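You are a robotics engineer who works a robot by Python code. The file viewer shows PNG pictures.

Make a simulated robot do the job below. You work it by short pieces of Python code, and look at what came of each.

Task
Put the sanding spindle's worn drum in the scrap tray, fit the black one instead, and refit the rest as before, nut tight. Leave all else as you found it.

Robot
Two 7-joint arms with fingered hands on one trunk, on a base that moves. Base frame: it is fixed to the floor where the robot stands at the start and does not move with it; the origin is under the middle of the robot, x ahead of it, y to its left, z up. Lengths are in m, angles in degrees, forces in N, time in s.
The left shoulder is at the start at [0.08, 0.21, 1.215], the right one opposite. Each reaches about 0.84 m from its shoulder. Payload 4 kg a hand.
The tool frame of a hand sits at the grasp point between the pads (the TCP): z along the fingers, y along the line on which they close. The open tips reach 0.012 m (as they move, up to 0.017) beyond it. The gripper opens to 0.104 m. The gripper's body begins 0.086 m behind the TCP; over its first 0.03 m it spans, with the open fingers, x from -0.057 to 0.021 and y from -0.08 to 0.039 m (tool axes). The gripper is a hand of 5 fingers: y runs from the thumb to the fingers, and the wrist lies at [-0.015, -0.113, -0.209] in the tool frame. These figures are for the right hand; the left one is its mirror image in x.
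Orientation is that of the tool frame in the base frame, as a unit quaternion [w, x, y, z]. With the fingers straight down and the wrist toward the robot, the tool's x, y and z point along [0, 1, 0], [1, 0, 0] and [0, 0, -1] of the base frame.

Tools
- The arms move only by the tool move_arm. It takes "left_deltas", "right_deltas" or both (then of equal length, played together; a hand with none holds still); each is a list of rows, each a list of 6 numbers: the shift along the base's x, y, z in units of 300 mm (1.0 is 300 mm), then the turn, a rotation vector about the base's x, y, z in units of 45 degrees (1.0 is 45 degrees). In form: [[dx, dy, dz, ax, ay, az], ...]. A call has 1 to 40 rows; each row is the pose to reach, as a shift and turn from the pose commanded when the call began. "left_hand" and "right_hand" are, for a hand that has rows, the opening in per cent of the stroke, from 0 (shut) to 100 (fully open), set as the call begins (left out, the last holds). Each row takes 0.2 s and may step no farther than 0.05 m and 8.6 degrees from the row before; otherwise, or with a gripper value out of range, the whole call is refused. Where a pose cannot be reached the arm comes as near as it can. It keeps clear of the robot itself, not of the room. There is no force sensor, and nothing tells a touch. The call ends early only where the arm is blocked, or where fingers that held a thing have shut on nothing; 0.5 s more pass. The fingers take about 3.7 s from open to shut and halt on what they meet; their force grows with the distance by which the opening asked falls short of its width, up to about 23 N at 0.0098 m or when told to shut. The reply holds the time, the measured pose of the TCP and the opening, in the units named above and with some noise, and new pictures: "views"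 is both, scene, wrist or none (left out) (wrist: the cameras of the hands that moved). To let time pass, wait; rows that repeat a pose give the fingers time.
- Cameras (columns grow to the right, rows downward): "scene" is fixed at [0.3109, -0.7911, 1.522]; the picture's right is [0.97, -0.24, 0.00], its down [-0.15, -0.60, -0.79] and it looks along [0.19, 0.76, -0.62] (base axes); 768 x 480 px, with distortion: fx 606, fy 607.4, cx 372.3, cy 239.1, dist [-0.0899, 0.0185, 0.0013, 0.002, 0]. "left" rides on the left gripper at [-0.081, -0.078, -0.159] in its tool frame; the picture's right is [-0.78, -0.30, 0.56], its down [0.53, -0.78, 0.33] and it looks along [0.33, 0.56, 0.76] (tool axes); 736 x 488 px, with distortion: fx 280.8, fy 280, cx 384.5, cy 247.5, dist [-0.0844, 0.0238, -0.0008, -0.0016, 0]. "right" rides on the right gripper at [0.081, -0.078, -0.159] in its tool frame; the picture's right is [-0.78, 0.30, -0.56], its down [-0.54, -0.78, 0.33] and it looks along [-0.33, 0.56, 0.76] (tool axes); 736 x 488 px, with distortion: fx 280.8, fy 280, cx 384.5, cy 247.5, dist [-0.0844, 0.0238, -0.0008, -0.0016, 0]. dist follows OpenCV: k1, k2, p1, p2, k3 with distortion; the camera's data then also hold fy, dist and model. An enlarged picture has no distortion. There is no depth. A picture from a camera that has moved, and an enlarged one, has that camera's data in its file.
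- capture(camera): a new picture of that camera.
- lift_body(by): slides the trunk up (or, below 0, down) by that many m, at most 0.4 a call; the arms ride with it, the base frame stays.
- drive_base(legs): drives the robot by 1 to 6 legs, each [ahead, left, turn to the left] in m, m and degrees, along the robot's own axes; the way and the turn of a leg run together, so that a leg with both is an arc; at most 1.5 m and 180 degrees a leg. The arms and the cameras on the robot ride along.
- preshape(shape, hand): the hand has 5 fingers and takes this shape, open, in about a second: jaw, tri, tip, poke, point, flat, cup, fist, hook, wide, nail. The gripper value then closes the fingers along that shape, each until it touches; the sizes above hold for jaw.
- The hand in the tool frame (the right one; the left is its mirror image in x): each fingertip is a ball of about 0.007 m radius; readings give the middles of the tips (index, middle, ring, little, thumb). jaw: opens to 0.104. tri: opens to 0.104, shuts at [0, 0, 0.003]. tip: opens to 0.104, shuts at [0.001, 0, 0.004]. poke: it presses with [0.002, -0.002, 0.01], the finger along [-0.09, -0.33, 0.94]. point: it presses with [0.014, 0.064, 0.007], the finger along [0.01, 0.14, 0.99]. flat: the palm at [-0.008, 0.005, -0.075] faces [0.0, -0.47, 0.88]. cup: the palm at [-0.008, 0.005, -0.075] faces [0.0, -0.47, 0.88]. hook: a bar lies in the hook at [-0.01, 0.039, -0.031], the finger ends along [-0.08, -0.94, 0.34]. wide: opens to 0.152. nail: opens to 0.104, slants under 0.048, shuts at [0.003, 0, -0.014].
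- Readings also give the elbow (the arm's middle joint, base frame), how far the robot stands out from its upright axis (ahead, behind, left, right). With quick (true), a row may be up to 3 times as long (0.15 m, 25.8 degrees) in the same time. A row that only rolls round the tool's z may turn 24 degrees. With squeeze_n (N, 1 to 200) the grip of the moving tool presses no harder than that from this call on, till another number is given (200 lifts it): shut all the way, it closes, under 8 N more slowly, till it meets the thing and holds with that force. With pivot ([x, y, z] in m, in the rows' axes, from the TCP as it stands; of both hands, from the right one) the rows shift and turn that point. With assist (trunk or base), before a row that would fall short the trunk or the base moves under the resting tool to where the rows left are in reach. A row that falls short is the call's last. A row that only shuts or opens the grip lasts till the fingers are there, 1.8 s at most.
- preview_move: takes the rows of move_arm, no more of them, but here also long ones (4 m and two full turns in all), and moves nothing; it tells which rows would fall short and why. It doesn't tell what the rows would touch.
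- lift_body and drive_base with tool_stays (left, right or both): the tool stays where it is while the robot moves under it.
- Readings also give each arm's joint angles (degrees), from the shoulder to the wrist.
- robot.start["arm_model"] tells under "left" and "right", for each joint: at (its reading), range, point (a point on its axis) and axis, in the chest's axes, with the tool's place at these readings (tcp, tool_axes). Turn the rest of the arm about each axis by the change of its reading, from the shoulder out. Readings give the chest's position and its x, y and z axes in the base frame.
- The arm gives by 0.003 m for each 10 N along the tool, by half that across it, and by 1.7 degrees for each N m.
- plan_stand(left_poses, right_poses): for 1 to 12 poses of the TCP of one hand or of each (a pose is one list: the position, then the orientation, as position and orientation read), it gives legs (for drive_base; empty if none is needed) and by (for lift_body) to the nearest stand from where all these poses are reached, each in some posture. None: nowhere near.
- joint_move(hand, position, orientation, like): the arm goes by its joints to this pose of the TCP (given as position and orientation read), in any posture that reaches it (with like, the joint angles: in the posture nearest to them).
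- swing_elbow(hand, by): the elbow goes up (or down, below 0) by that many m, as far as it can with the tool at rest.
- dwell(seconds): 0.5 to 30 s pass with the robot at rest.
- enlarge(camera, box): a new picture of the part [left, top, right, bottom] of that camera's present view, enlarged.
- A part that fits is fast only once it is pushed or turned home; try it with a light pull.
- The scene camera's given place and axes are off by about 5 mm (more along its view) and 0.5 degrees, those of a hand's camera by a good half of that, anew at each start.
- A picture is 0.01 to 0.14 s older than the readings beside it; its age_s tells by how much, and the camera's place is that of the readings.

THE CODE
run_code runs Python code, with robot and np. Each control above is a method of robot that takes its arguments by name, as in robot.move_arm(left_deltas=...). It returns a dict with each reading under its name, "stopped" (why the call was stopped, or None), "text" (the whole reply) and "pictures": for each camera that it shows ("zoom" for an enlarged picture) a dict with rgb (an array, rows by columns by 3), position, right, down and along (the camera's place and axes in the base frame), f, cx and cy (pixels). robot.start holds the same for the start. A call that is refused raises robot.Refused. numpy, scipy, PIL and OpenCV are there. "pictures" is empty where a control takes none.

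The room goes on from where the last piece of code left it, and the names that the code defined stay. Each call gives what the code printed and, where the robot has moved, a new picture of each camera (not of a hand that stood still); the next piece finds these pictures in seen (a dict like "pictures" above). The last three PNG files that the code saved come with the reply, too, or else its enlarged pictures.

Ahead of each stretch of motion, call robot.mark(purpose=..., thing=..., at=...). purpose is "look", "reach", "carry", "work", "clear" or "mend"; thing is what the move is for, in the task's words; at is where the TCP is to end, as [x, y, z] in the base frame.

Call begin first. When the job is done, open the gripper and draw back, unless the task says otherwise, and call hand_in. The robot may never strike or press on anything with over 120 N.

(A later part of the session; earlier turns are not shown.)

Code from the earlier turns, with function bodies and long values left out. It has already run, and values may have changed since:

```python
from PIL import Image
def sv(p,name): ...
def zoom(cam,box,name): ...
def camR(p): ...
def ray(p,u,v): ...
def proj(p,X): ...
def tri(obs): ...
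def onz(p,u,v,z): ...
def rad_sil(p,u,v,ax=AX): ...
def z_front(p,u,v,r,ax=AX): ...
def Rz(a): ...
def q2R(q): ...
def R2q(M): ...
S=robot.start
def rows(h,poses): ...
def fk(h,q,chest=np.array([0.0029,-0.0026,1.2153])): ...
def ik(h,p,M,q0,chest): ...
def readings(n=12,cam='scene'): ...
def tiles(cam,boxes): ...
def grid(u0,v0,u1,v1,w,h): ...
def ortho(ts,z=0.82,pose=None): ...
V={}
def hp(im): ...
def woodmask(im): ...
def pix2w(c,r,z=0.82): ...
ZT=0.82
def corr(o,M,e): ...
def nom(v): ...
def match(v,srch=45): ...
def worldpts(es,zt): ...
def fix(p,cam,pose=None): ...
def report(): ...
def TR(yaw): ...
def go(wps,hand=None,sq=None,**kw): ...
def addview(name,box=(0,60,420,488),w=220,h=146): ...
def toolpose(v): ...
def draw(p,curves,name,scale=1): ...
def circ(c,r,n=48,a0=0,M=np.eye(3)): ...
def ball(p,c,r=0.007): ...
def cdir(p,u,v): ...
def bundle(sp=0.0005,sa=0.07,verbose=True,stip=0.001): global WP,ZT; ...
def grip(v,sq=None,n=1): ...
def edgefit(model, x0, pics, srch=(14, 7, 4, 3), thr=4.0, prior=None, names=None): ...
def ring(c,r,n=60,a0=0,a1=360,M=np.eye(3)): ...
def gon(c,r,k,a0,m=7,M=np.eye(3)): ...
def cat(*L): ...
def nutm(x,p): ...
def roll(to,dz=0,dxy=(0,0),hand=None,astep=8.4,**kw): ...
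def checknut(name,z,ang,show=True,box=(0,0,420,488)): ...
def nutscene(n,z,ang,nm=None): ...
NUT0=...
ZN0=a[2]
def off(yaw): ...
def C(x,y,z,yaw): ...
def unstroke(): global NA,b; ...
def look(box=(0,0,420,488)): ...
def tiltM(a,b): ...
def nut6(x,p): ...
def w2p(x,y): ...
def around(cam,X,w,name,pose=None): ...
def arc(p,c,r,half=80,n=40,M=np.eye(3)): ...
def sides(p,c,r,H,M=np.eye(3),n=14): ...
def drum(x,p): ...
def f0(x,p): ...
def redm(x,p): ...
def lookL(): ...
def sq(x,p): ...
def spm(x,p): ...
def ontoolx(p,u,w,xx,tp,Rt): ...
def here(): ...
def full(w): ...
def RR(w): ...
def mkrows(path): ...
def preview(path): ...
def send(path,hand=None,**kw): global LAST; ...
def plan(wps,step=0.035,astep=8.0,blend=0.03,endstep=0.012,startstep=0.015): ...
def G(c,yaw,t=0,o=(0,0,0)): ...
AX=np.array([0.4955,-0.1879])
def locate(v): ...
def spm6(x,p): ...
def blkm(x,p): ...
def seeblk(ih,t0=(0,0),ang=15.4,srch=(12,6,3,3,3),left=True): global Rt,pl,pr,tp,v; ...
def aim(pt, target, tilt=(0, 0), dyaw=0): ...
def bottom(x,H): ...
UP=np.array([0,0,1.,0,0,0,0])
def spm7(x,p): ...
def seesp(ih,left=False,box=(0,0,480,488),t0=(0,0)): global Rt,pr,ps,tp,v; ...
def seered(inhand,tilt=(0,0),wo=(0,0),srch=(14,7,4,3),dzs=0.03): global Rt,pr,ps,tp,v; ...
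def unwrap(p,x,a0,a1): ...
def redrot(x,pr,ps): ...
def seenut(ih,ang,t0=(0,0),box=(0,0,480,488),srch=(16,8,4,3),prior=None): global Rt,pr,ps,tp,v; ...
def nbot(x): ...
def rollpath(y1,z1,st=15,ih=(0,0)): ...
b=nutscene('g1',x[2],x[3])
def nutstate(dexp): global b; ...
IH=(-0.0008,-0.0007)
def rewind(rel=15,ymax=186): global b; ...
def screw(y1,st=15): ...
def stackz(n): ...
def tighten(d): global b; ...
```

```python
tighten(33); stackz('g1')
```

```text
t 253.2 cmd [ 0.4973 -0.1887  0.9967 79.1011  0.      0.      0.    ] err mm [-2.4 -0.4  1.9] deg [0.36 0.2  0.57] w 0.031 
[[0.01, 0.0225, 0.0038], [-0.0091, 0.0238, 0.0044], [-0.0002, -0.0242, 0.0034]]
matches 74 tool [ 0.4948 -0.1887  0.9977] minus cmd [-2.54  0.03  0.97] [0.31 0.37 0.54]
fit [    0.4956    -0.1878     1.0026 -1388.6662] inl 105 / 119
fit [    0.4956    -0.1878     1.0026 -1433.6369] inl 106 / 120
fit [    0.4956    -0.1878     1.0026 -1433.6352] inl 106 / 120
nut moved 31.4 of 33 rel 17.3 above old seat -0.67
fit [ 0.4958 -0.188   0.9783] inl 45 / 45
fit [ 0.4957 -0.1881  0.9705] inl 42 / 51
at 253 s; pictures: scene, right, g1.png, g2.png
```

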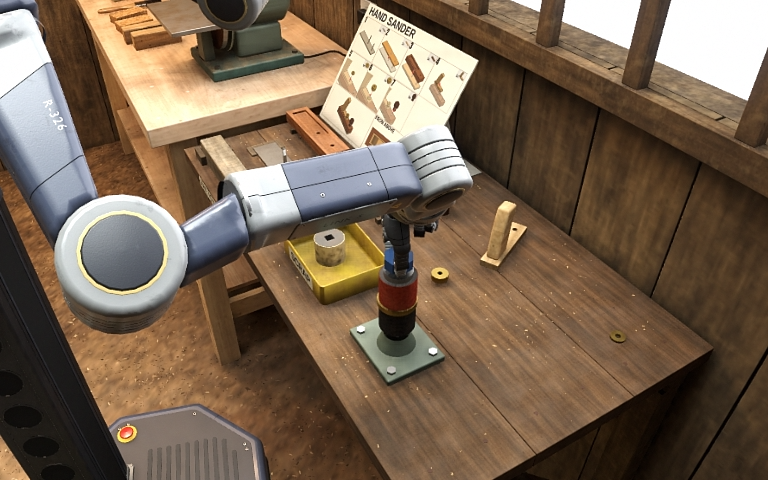

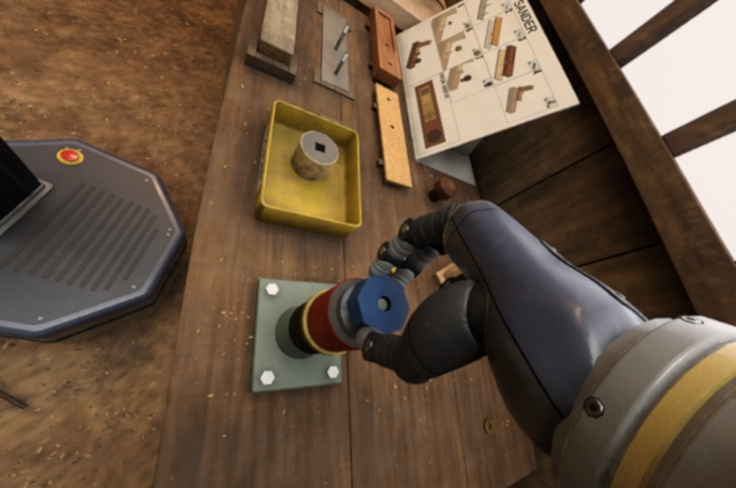

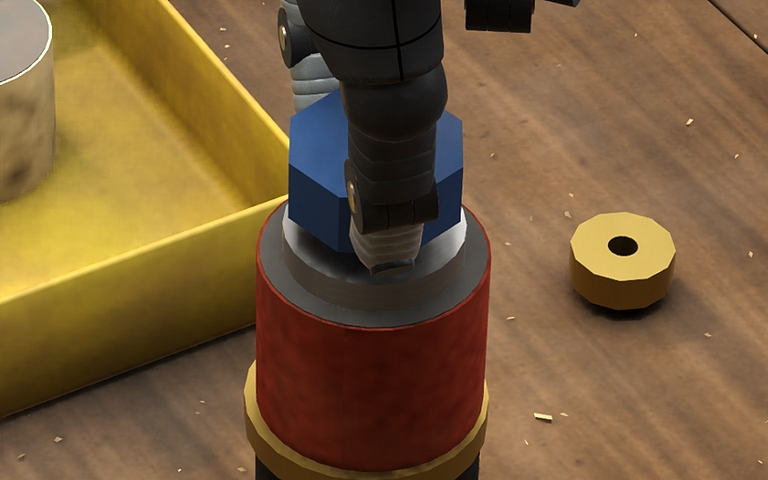

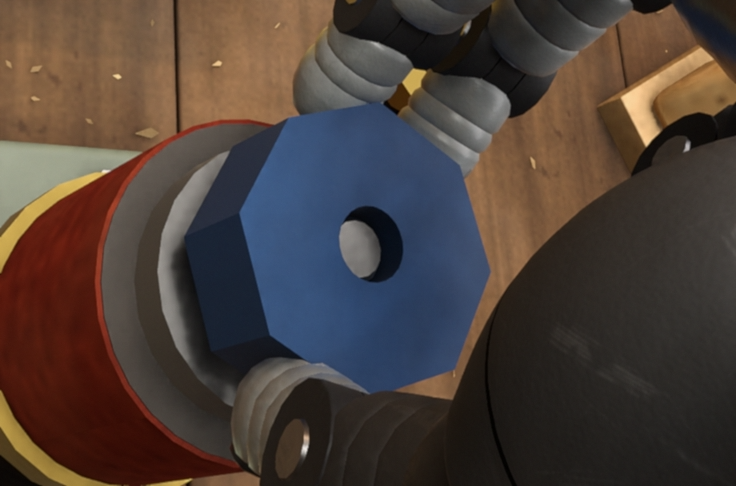

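```python
tighten(20); stackz('g1')
```

```text
t 254.2 cmd [ 0.4979 -0.1888  0.9966 59.1011  0.      0.      0.    ] err mm [-3.   1.3  1.8] deg [0.17 0.19 0.63] w 0.0311 
[[0.0092, 0.0217, 0.0037], [-0.0091, 0.0238, 0.0044], [-0.0008, -0.0234, 0.0017]]
matches 65 tool [ 0.4943 -0.1874  0.9975] minus cmd [-3.52  1.38  0.95] [0.14 0.31 0.8 ]
fit [    0.4957    -0.1878     1.0025 -1450.4782] inl 108 / 117
fit [    0.4957    -0.1878     1.0025 -1451.1321] inl 111 / 119
fit [    0.4957    -0.1878     1.0025 -1451.1342] inl 111 / 119
nut moved 17.5 of 20 rel 19.8 above old seat -0.79
fit [ 0.4958 -0.1881  0.9784] inl 47 / 47
fit [ 0.4957 -0.1882  0.9705] inl 39 / 51
at 254 s; pictures: scene, right, g1.png, g2.png
```

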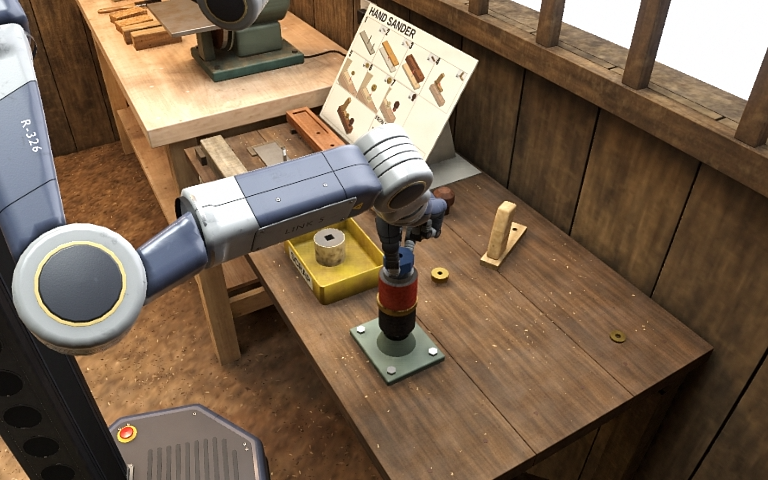

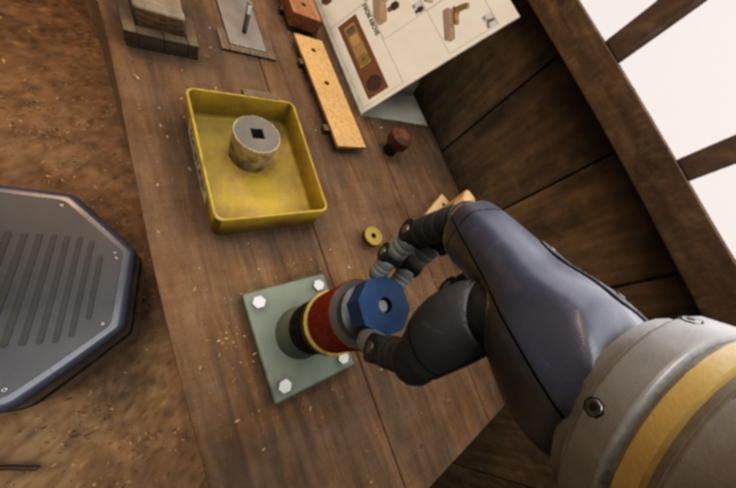

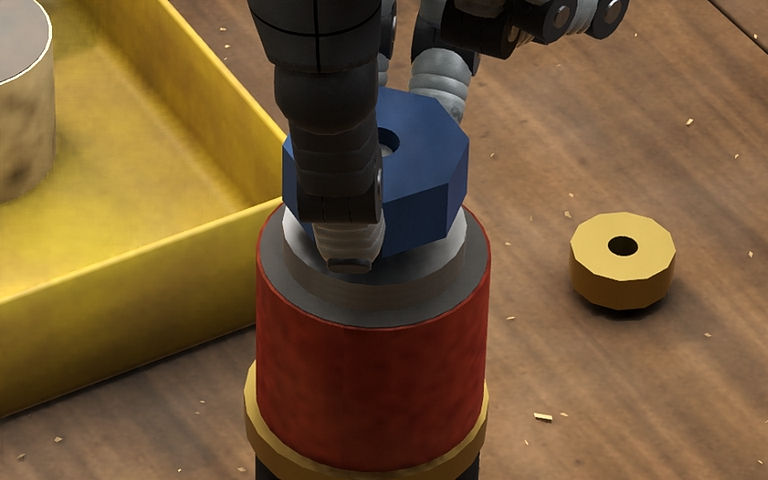

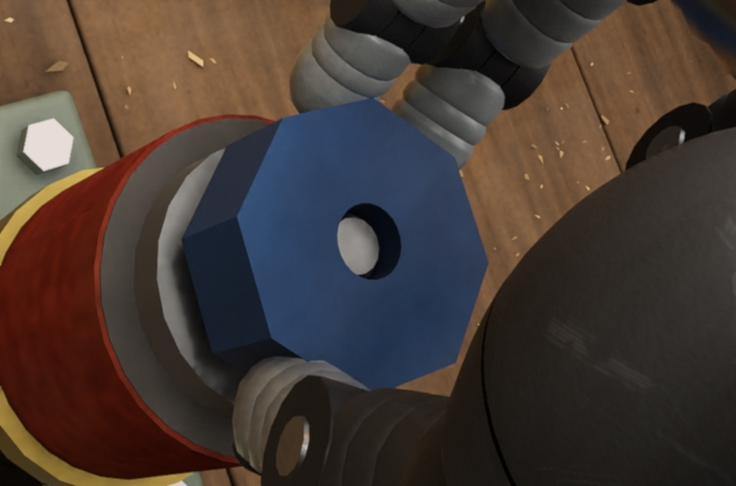

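```python
tighten(25); stackz('g1')
```

```text
t 255.7 cmd [ 0.4985 -0.1889  0.9965 34.1011  0.      0.      0.    ] err mm [-3.4  2.8  0.8] deg [0.36 0.2  0.77] w 0.0299 
[[0.009, 0.0225, 0.0028], [-0.0077, 0.0228, 0.0043], [-0.0035, -0.0252, 0.002]]
matches 103 tool [ 0.4944 -0.1859  0.9975] minus cmd [-4.08  3.06  1.02] [0.24 0.28 0.84]
fit [    0.4956    -0.1878     1.0024 -1469.306 ] inl 116 / 136
fit [    0.4956    -0.1879     1.0024 -1469.7597] inl 124 / 133
fit [    0.4956    -0.1879     1.0024 -1469.7597] inl 124 / 133
nut moved 18.6 of 25 rel 26.1 above old seat -0.86
fit [ 0.4959 -0.1878  0.9781] inl 37 / 43
fit [ 0.4957 -0.188   0.9702] inl 39 / 49
at 256 s; pictures: scene, right, g1.png, g2.png
```

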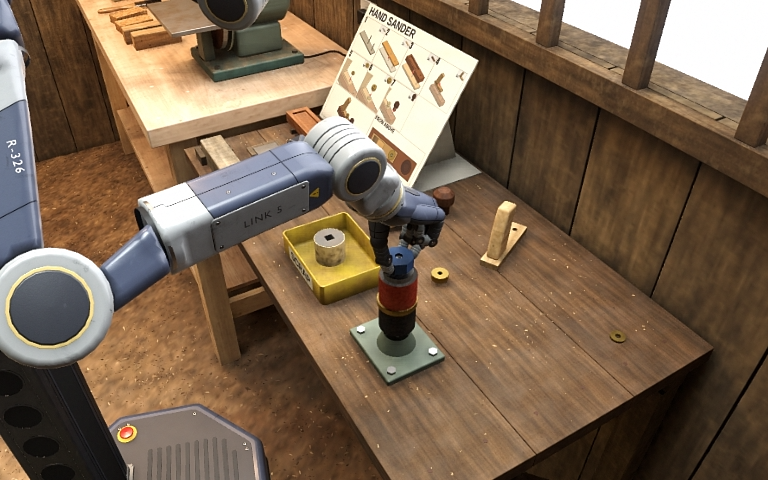

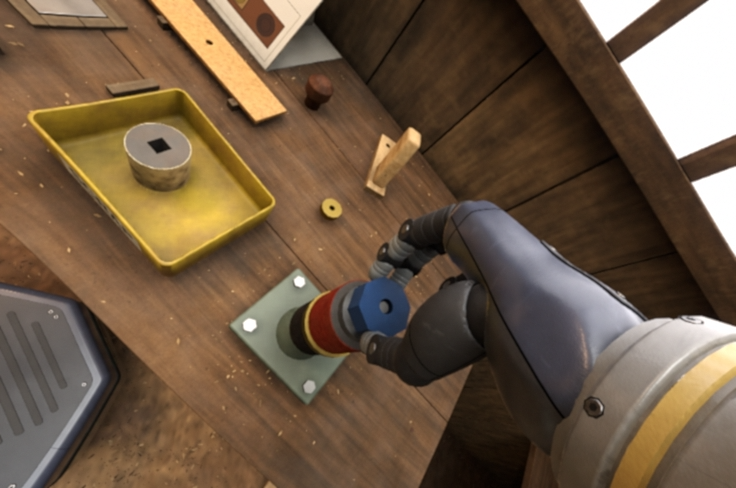

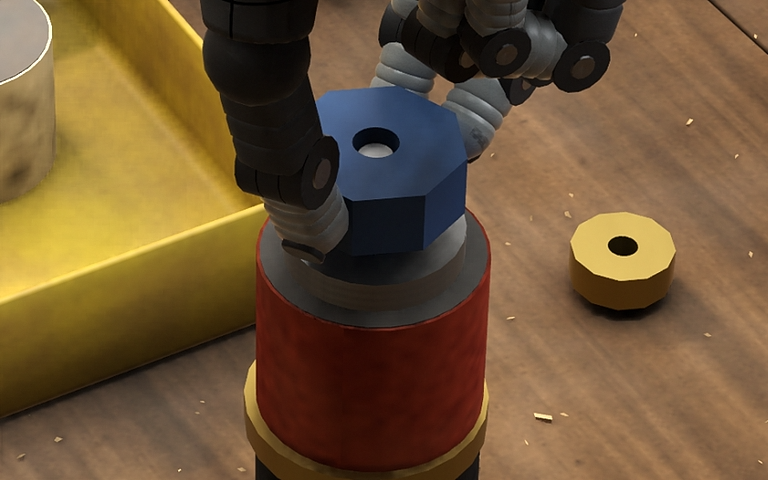

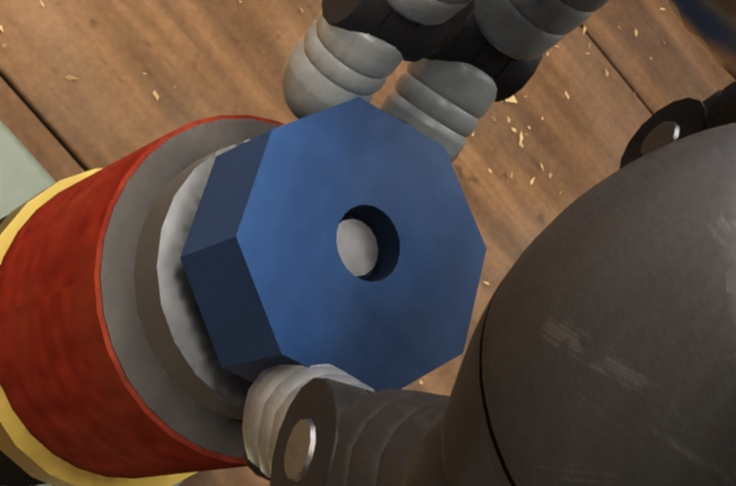

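```python
tighten(12); stackz('g1')
```

```text
t 256.7 cmd [ 0.4985 -0.1889  0.9965 22.1011  0.      0.      0.    ] err mm [-1.8 -2.6  2. ] deg [ 0.06 -0.32  0.23] w 0.0297 
[[0.0086, 0.0237, 0.0027], [-0.0097, 0.0182, 0.0035], [0.001, -0.0243, 0.0017]]
matches 136 tool [ 0.4972 -0.192   0.9976] minus cmd [-1.31 -3.09  1.1 ] [ 0.17 -0.17  0.49]
fit [    0.4955    -0.1878     1.0024 -1477.8373] inl 123 / 135
fit [    0.4955    -0.1878     1.0024 -1477.8367] inl 123 / 135
fit [    0.4955    -0.1878     1.0024 -1477.8367] inl 123 / 135
nut moved 8.1 of 12 rel 30.1 above old seat -0.9
fit [ 0.4959 -0.1879  0.9782] inl 35 / 39
fit [ 0.4958 -0.1878  0.9698] inl 37 / 49
at 257 s; pictures: scene, right, left, g1.png, g2.png
```

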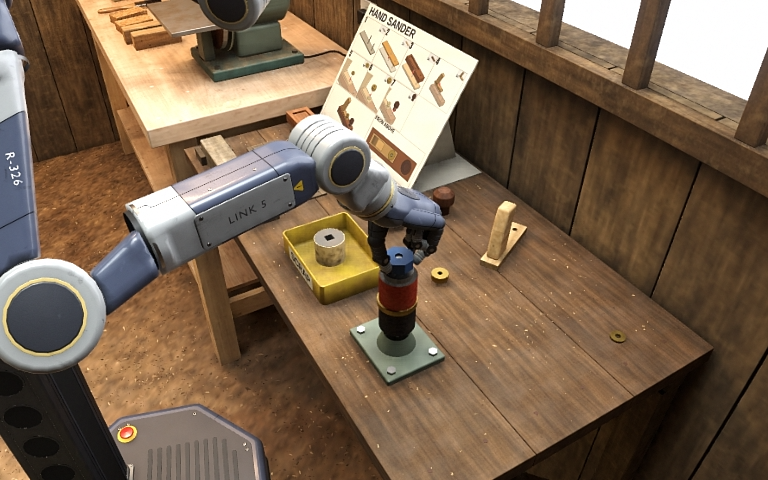

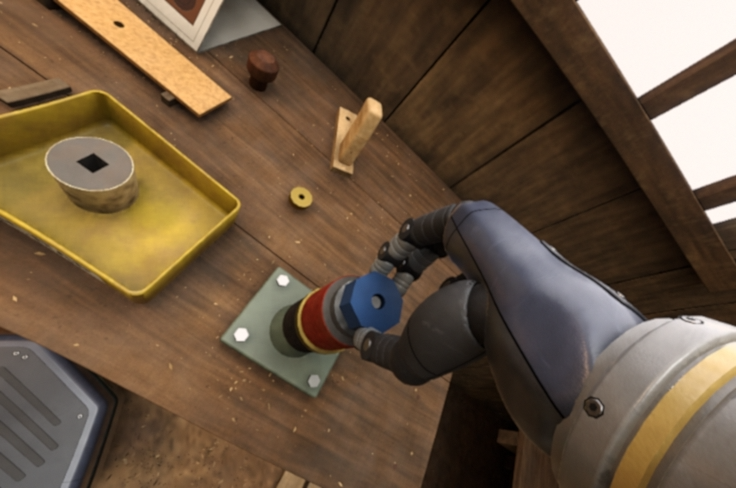

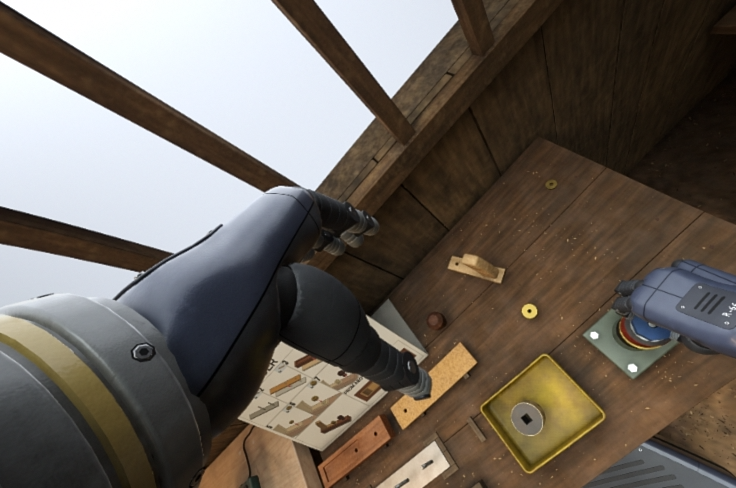

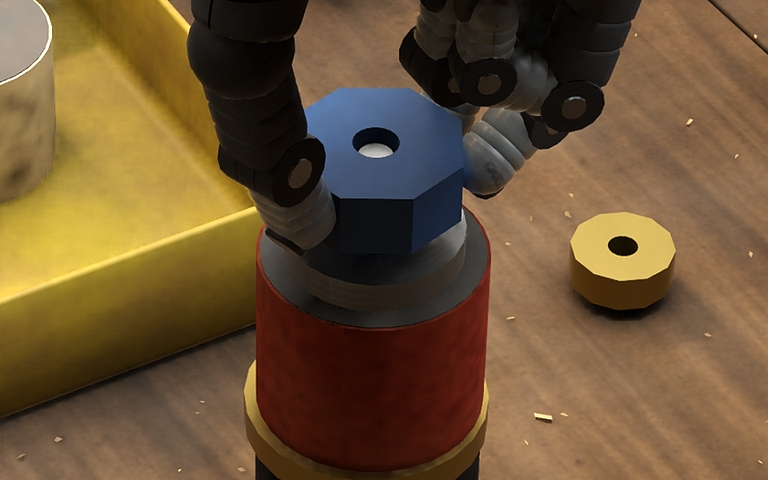

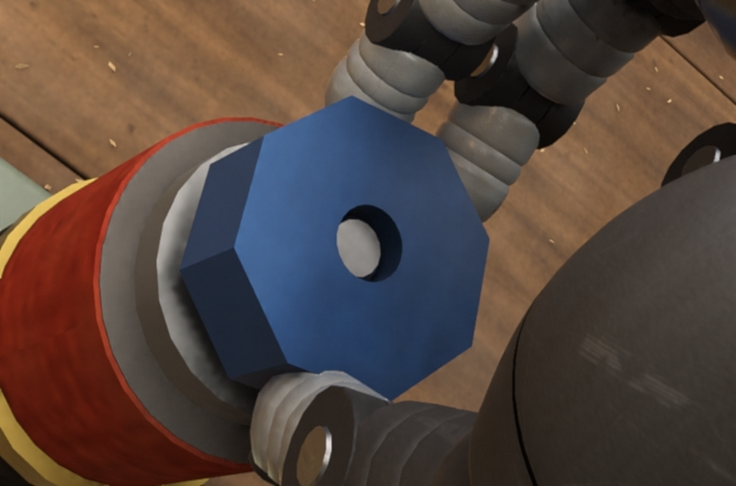

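```python
robot.mark(purpose='clear',thing='nut',at=[0.45,-0.27,1.19])
grip(56)
h=here(); r=go([h+UP*0.08,[0.45,-0.27,1.19,5]],hand=100,blend=0.04)
zoom('scene',[336,232,464,312],'g1'); bb=nutscene('g1',b[2],b[3]); print('angle change',bb[3]-b[3],'vs old seat',(bb[2]-ZN0)*1000)
zoom('scene',[275,205,475,390],'h1')
now=robot.capture(camera='scene')['pictures']['scene']['rgb']
Image.fromarray(np.vstack([S['pictures']['scene']['rgb'],now])).save('h2.png')
ts=tiles('left',grid(440,140,736,440,150,100)); o1=ortho(ts,ZT,lookL()); o0=ortho(V['l1']['ts'],ZT,V['l1']['pose'])
Image.fromarray(np.hstack([o0,o1])).resize((1100,620)).save('h3.png')
```

```text
t 258.8 cmd [ 0.4985 -0.1889  0.9965 22.1011  0.      0.      0.    ] err mm [-2.1  0.9  1.8] deg [ 0.    0.   -0.09] w 0.058 
[[0.0084, 0.0364, 0.0046], [-0.0098, 0.0358, 0.0038], [0.0001, -0.0368, 0.0034]]
t 261.0 cmd [ 0.45 -0.27  1.19  5.    0.    0.    0.  ] err mm [-0.9  0.1  0. ] deg [-0.08  0.08 -0.06] w 0.0965 
fit [    0.4956    -0.1878     1.0025 -1477.3442] inl 78 / 78
angle change 0.4924918994067866 vs old seat -0.7391724400251931
left matches 206
at 263 s; pictures: scene, right, h1.png, h2.png, h3.png
```

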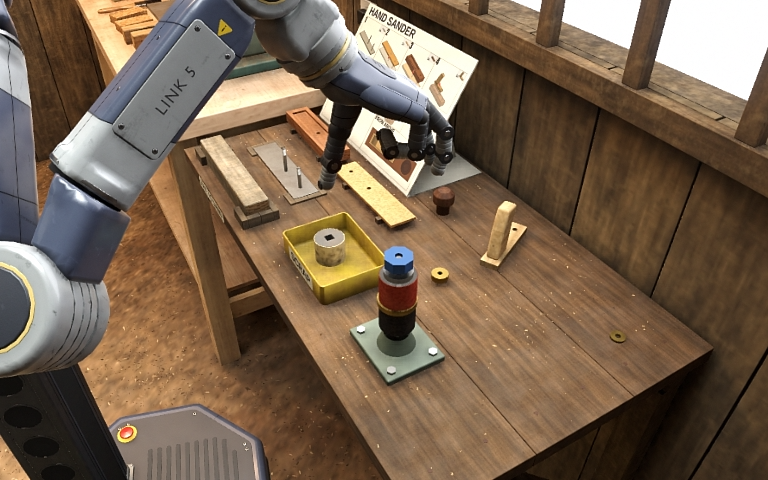

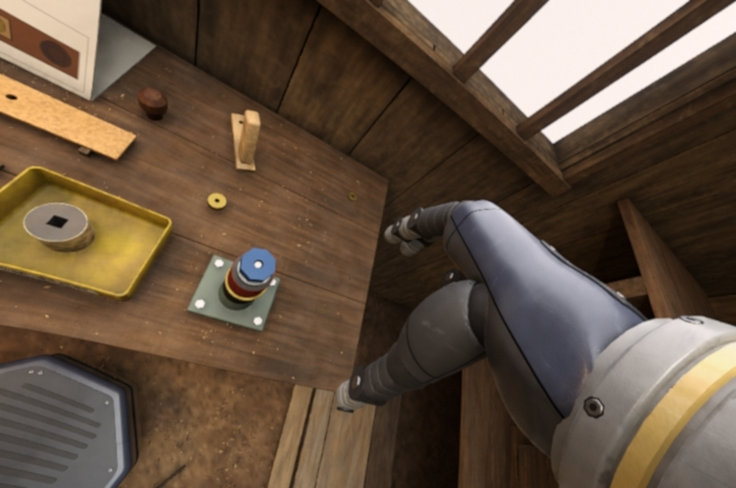

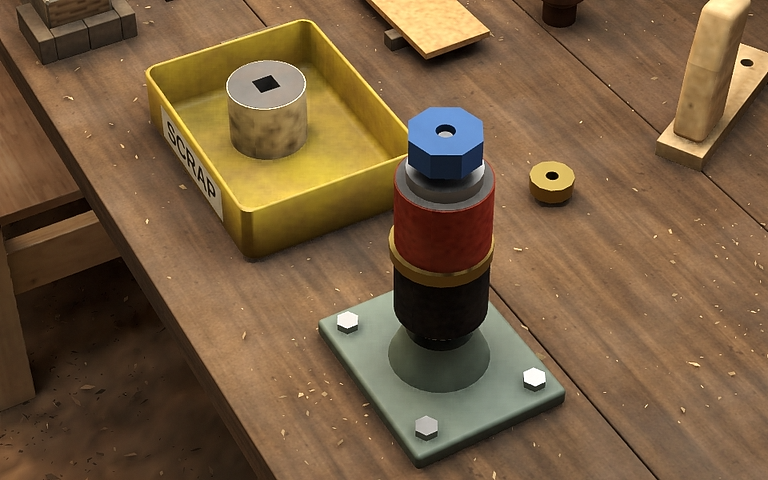

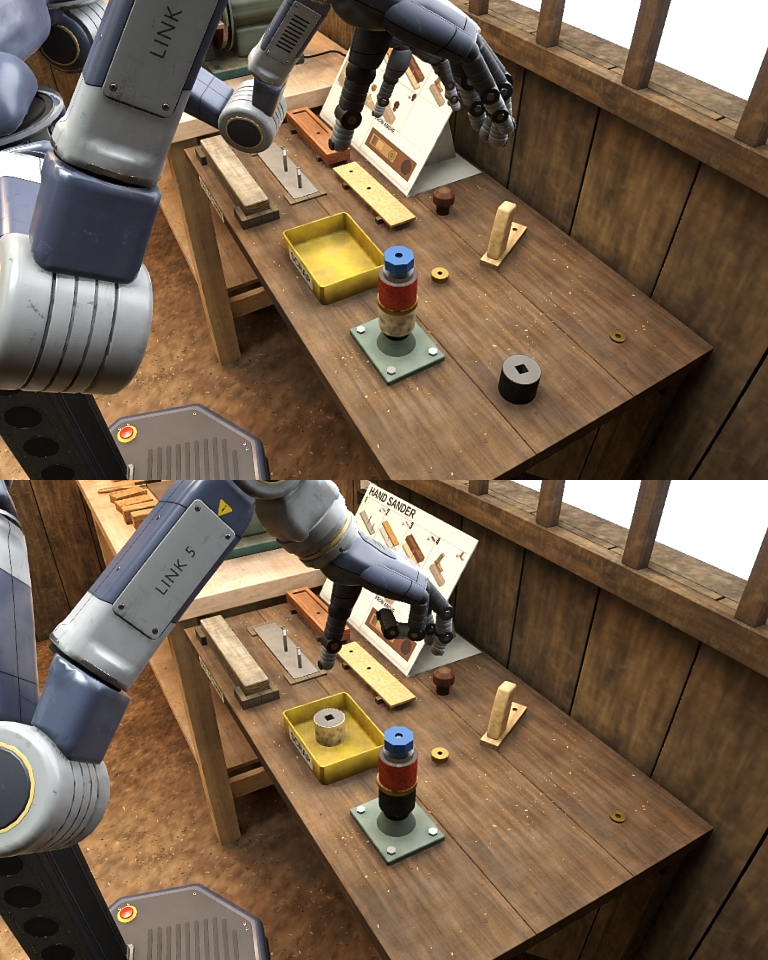

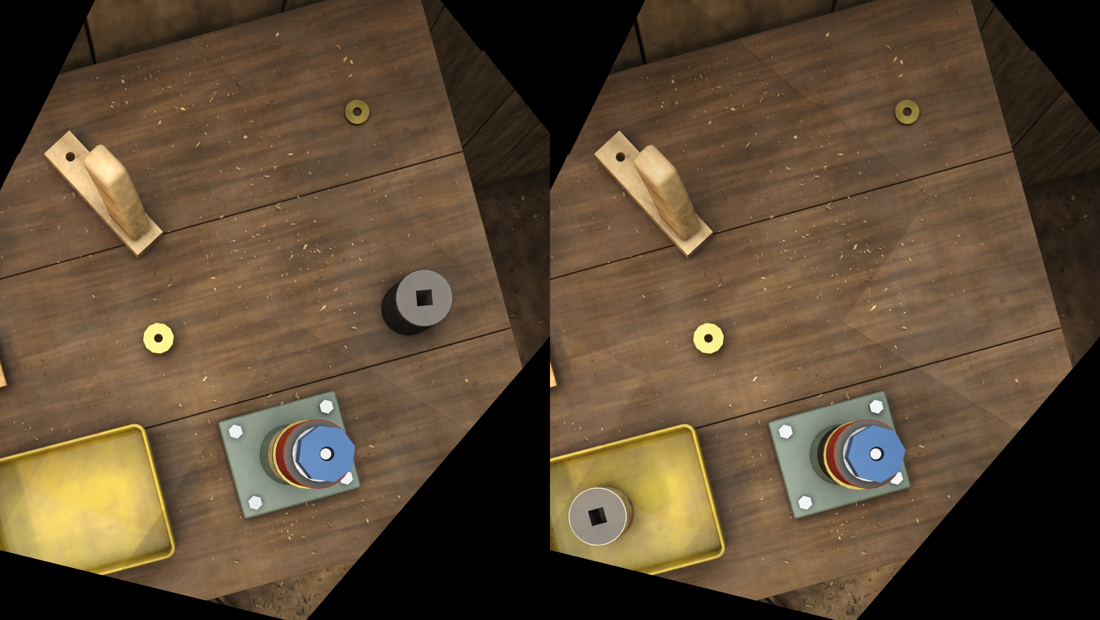

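Request:
hand_in()

```text
Handed in.
```

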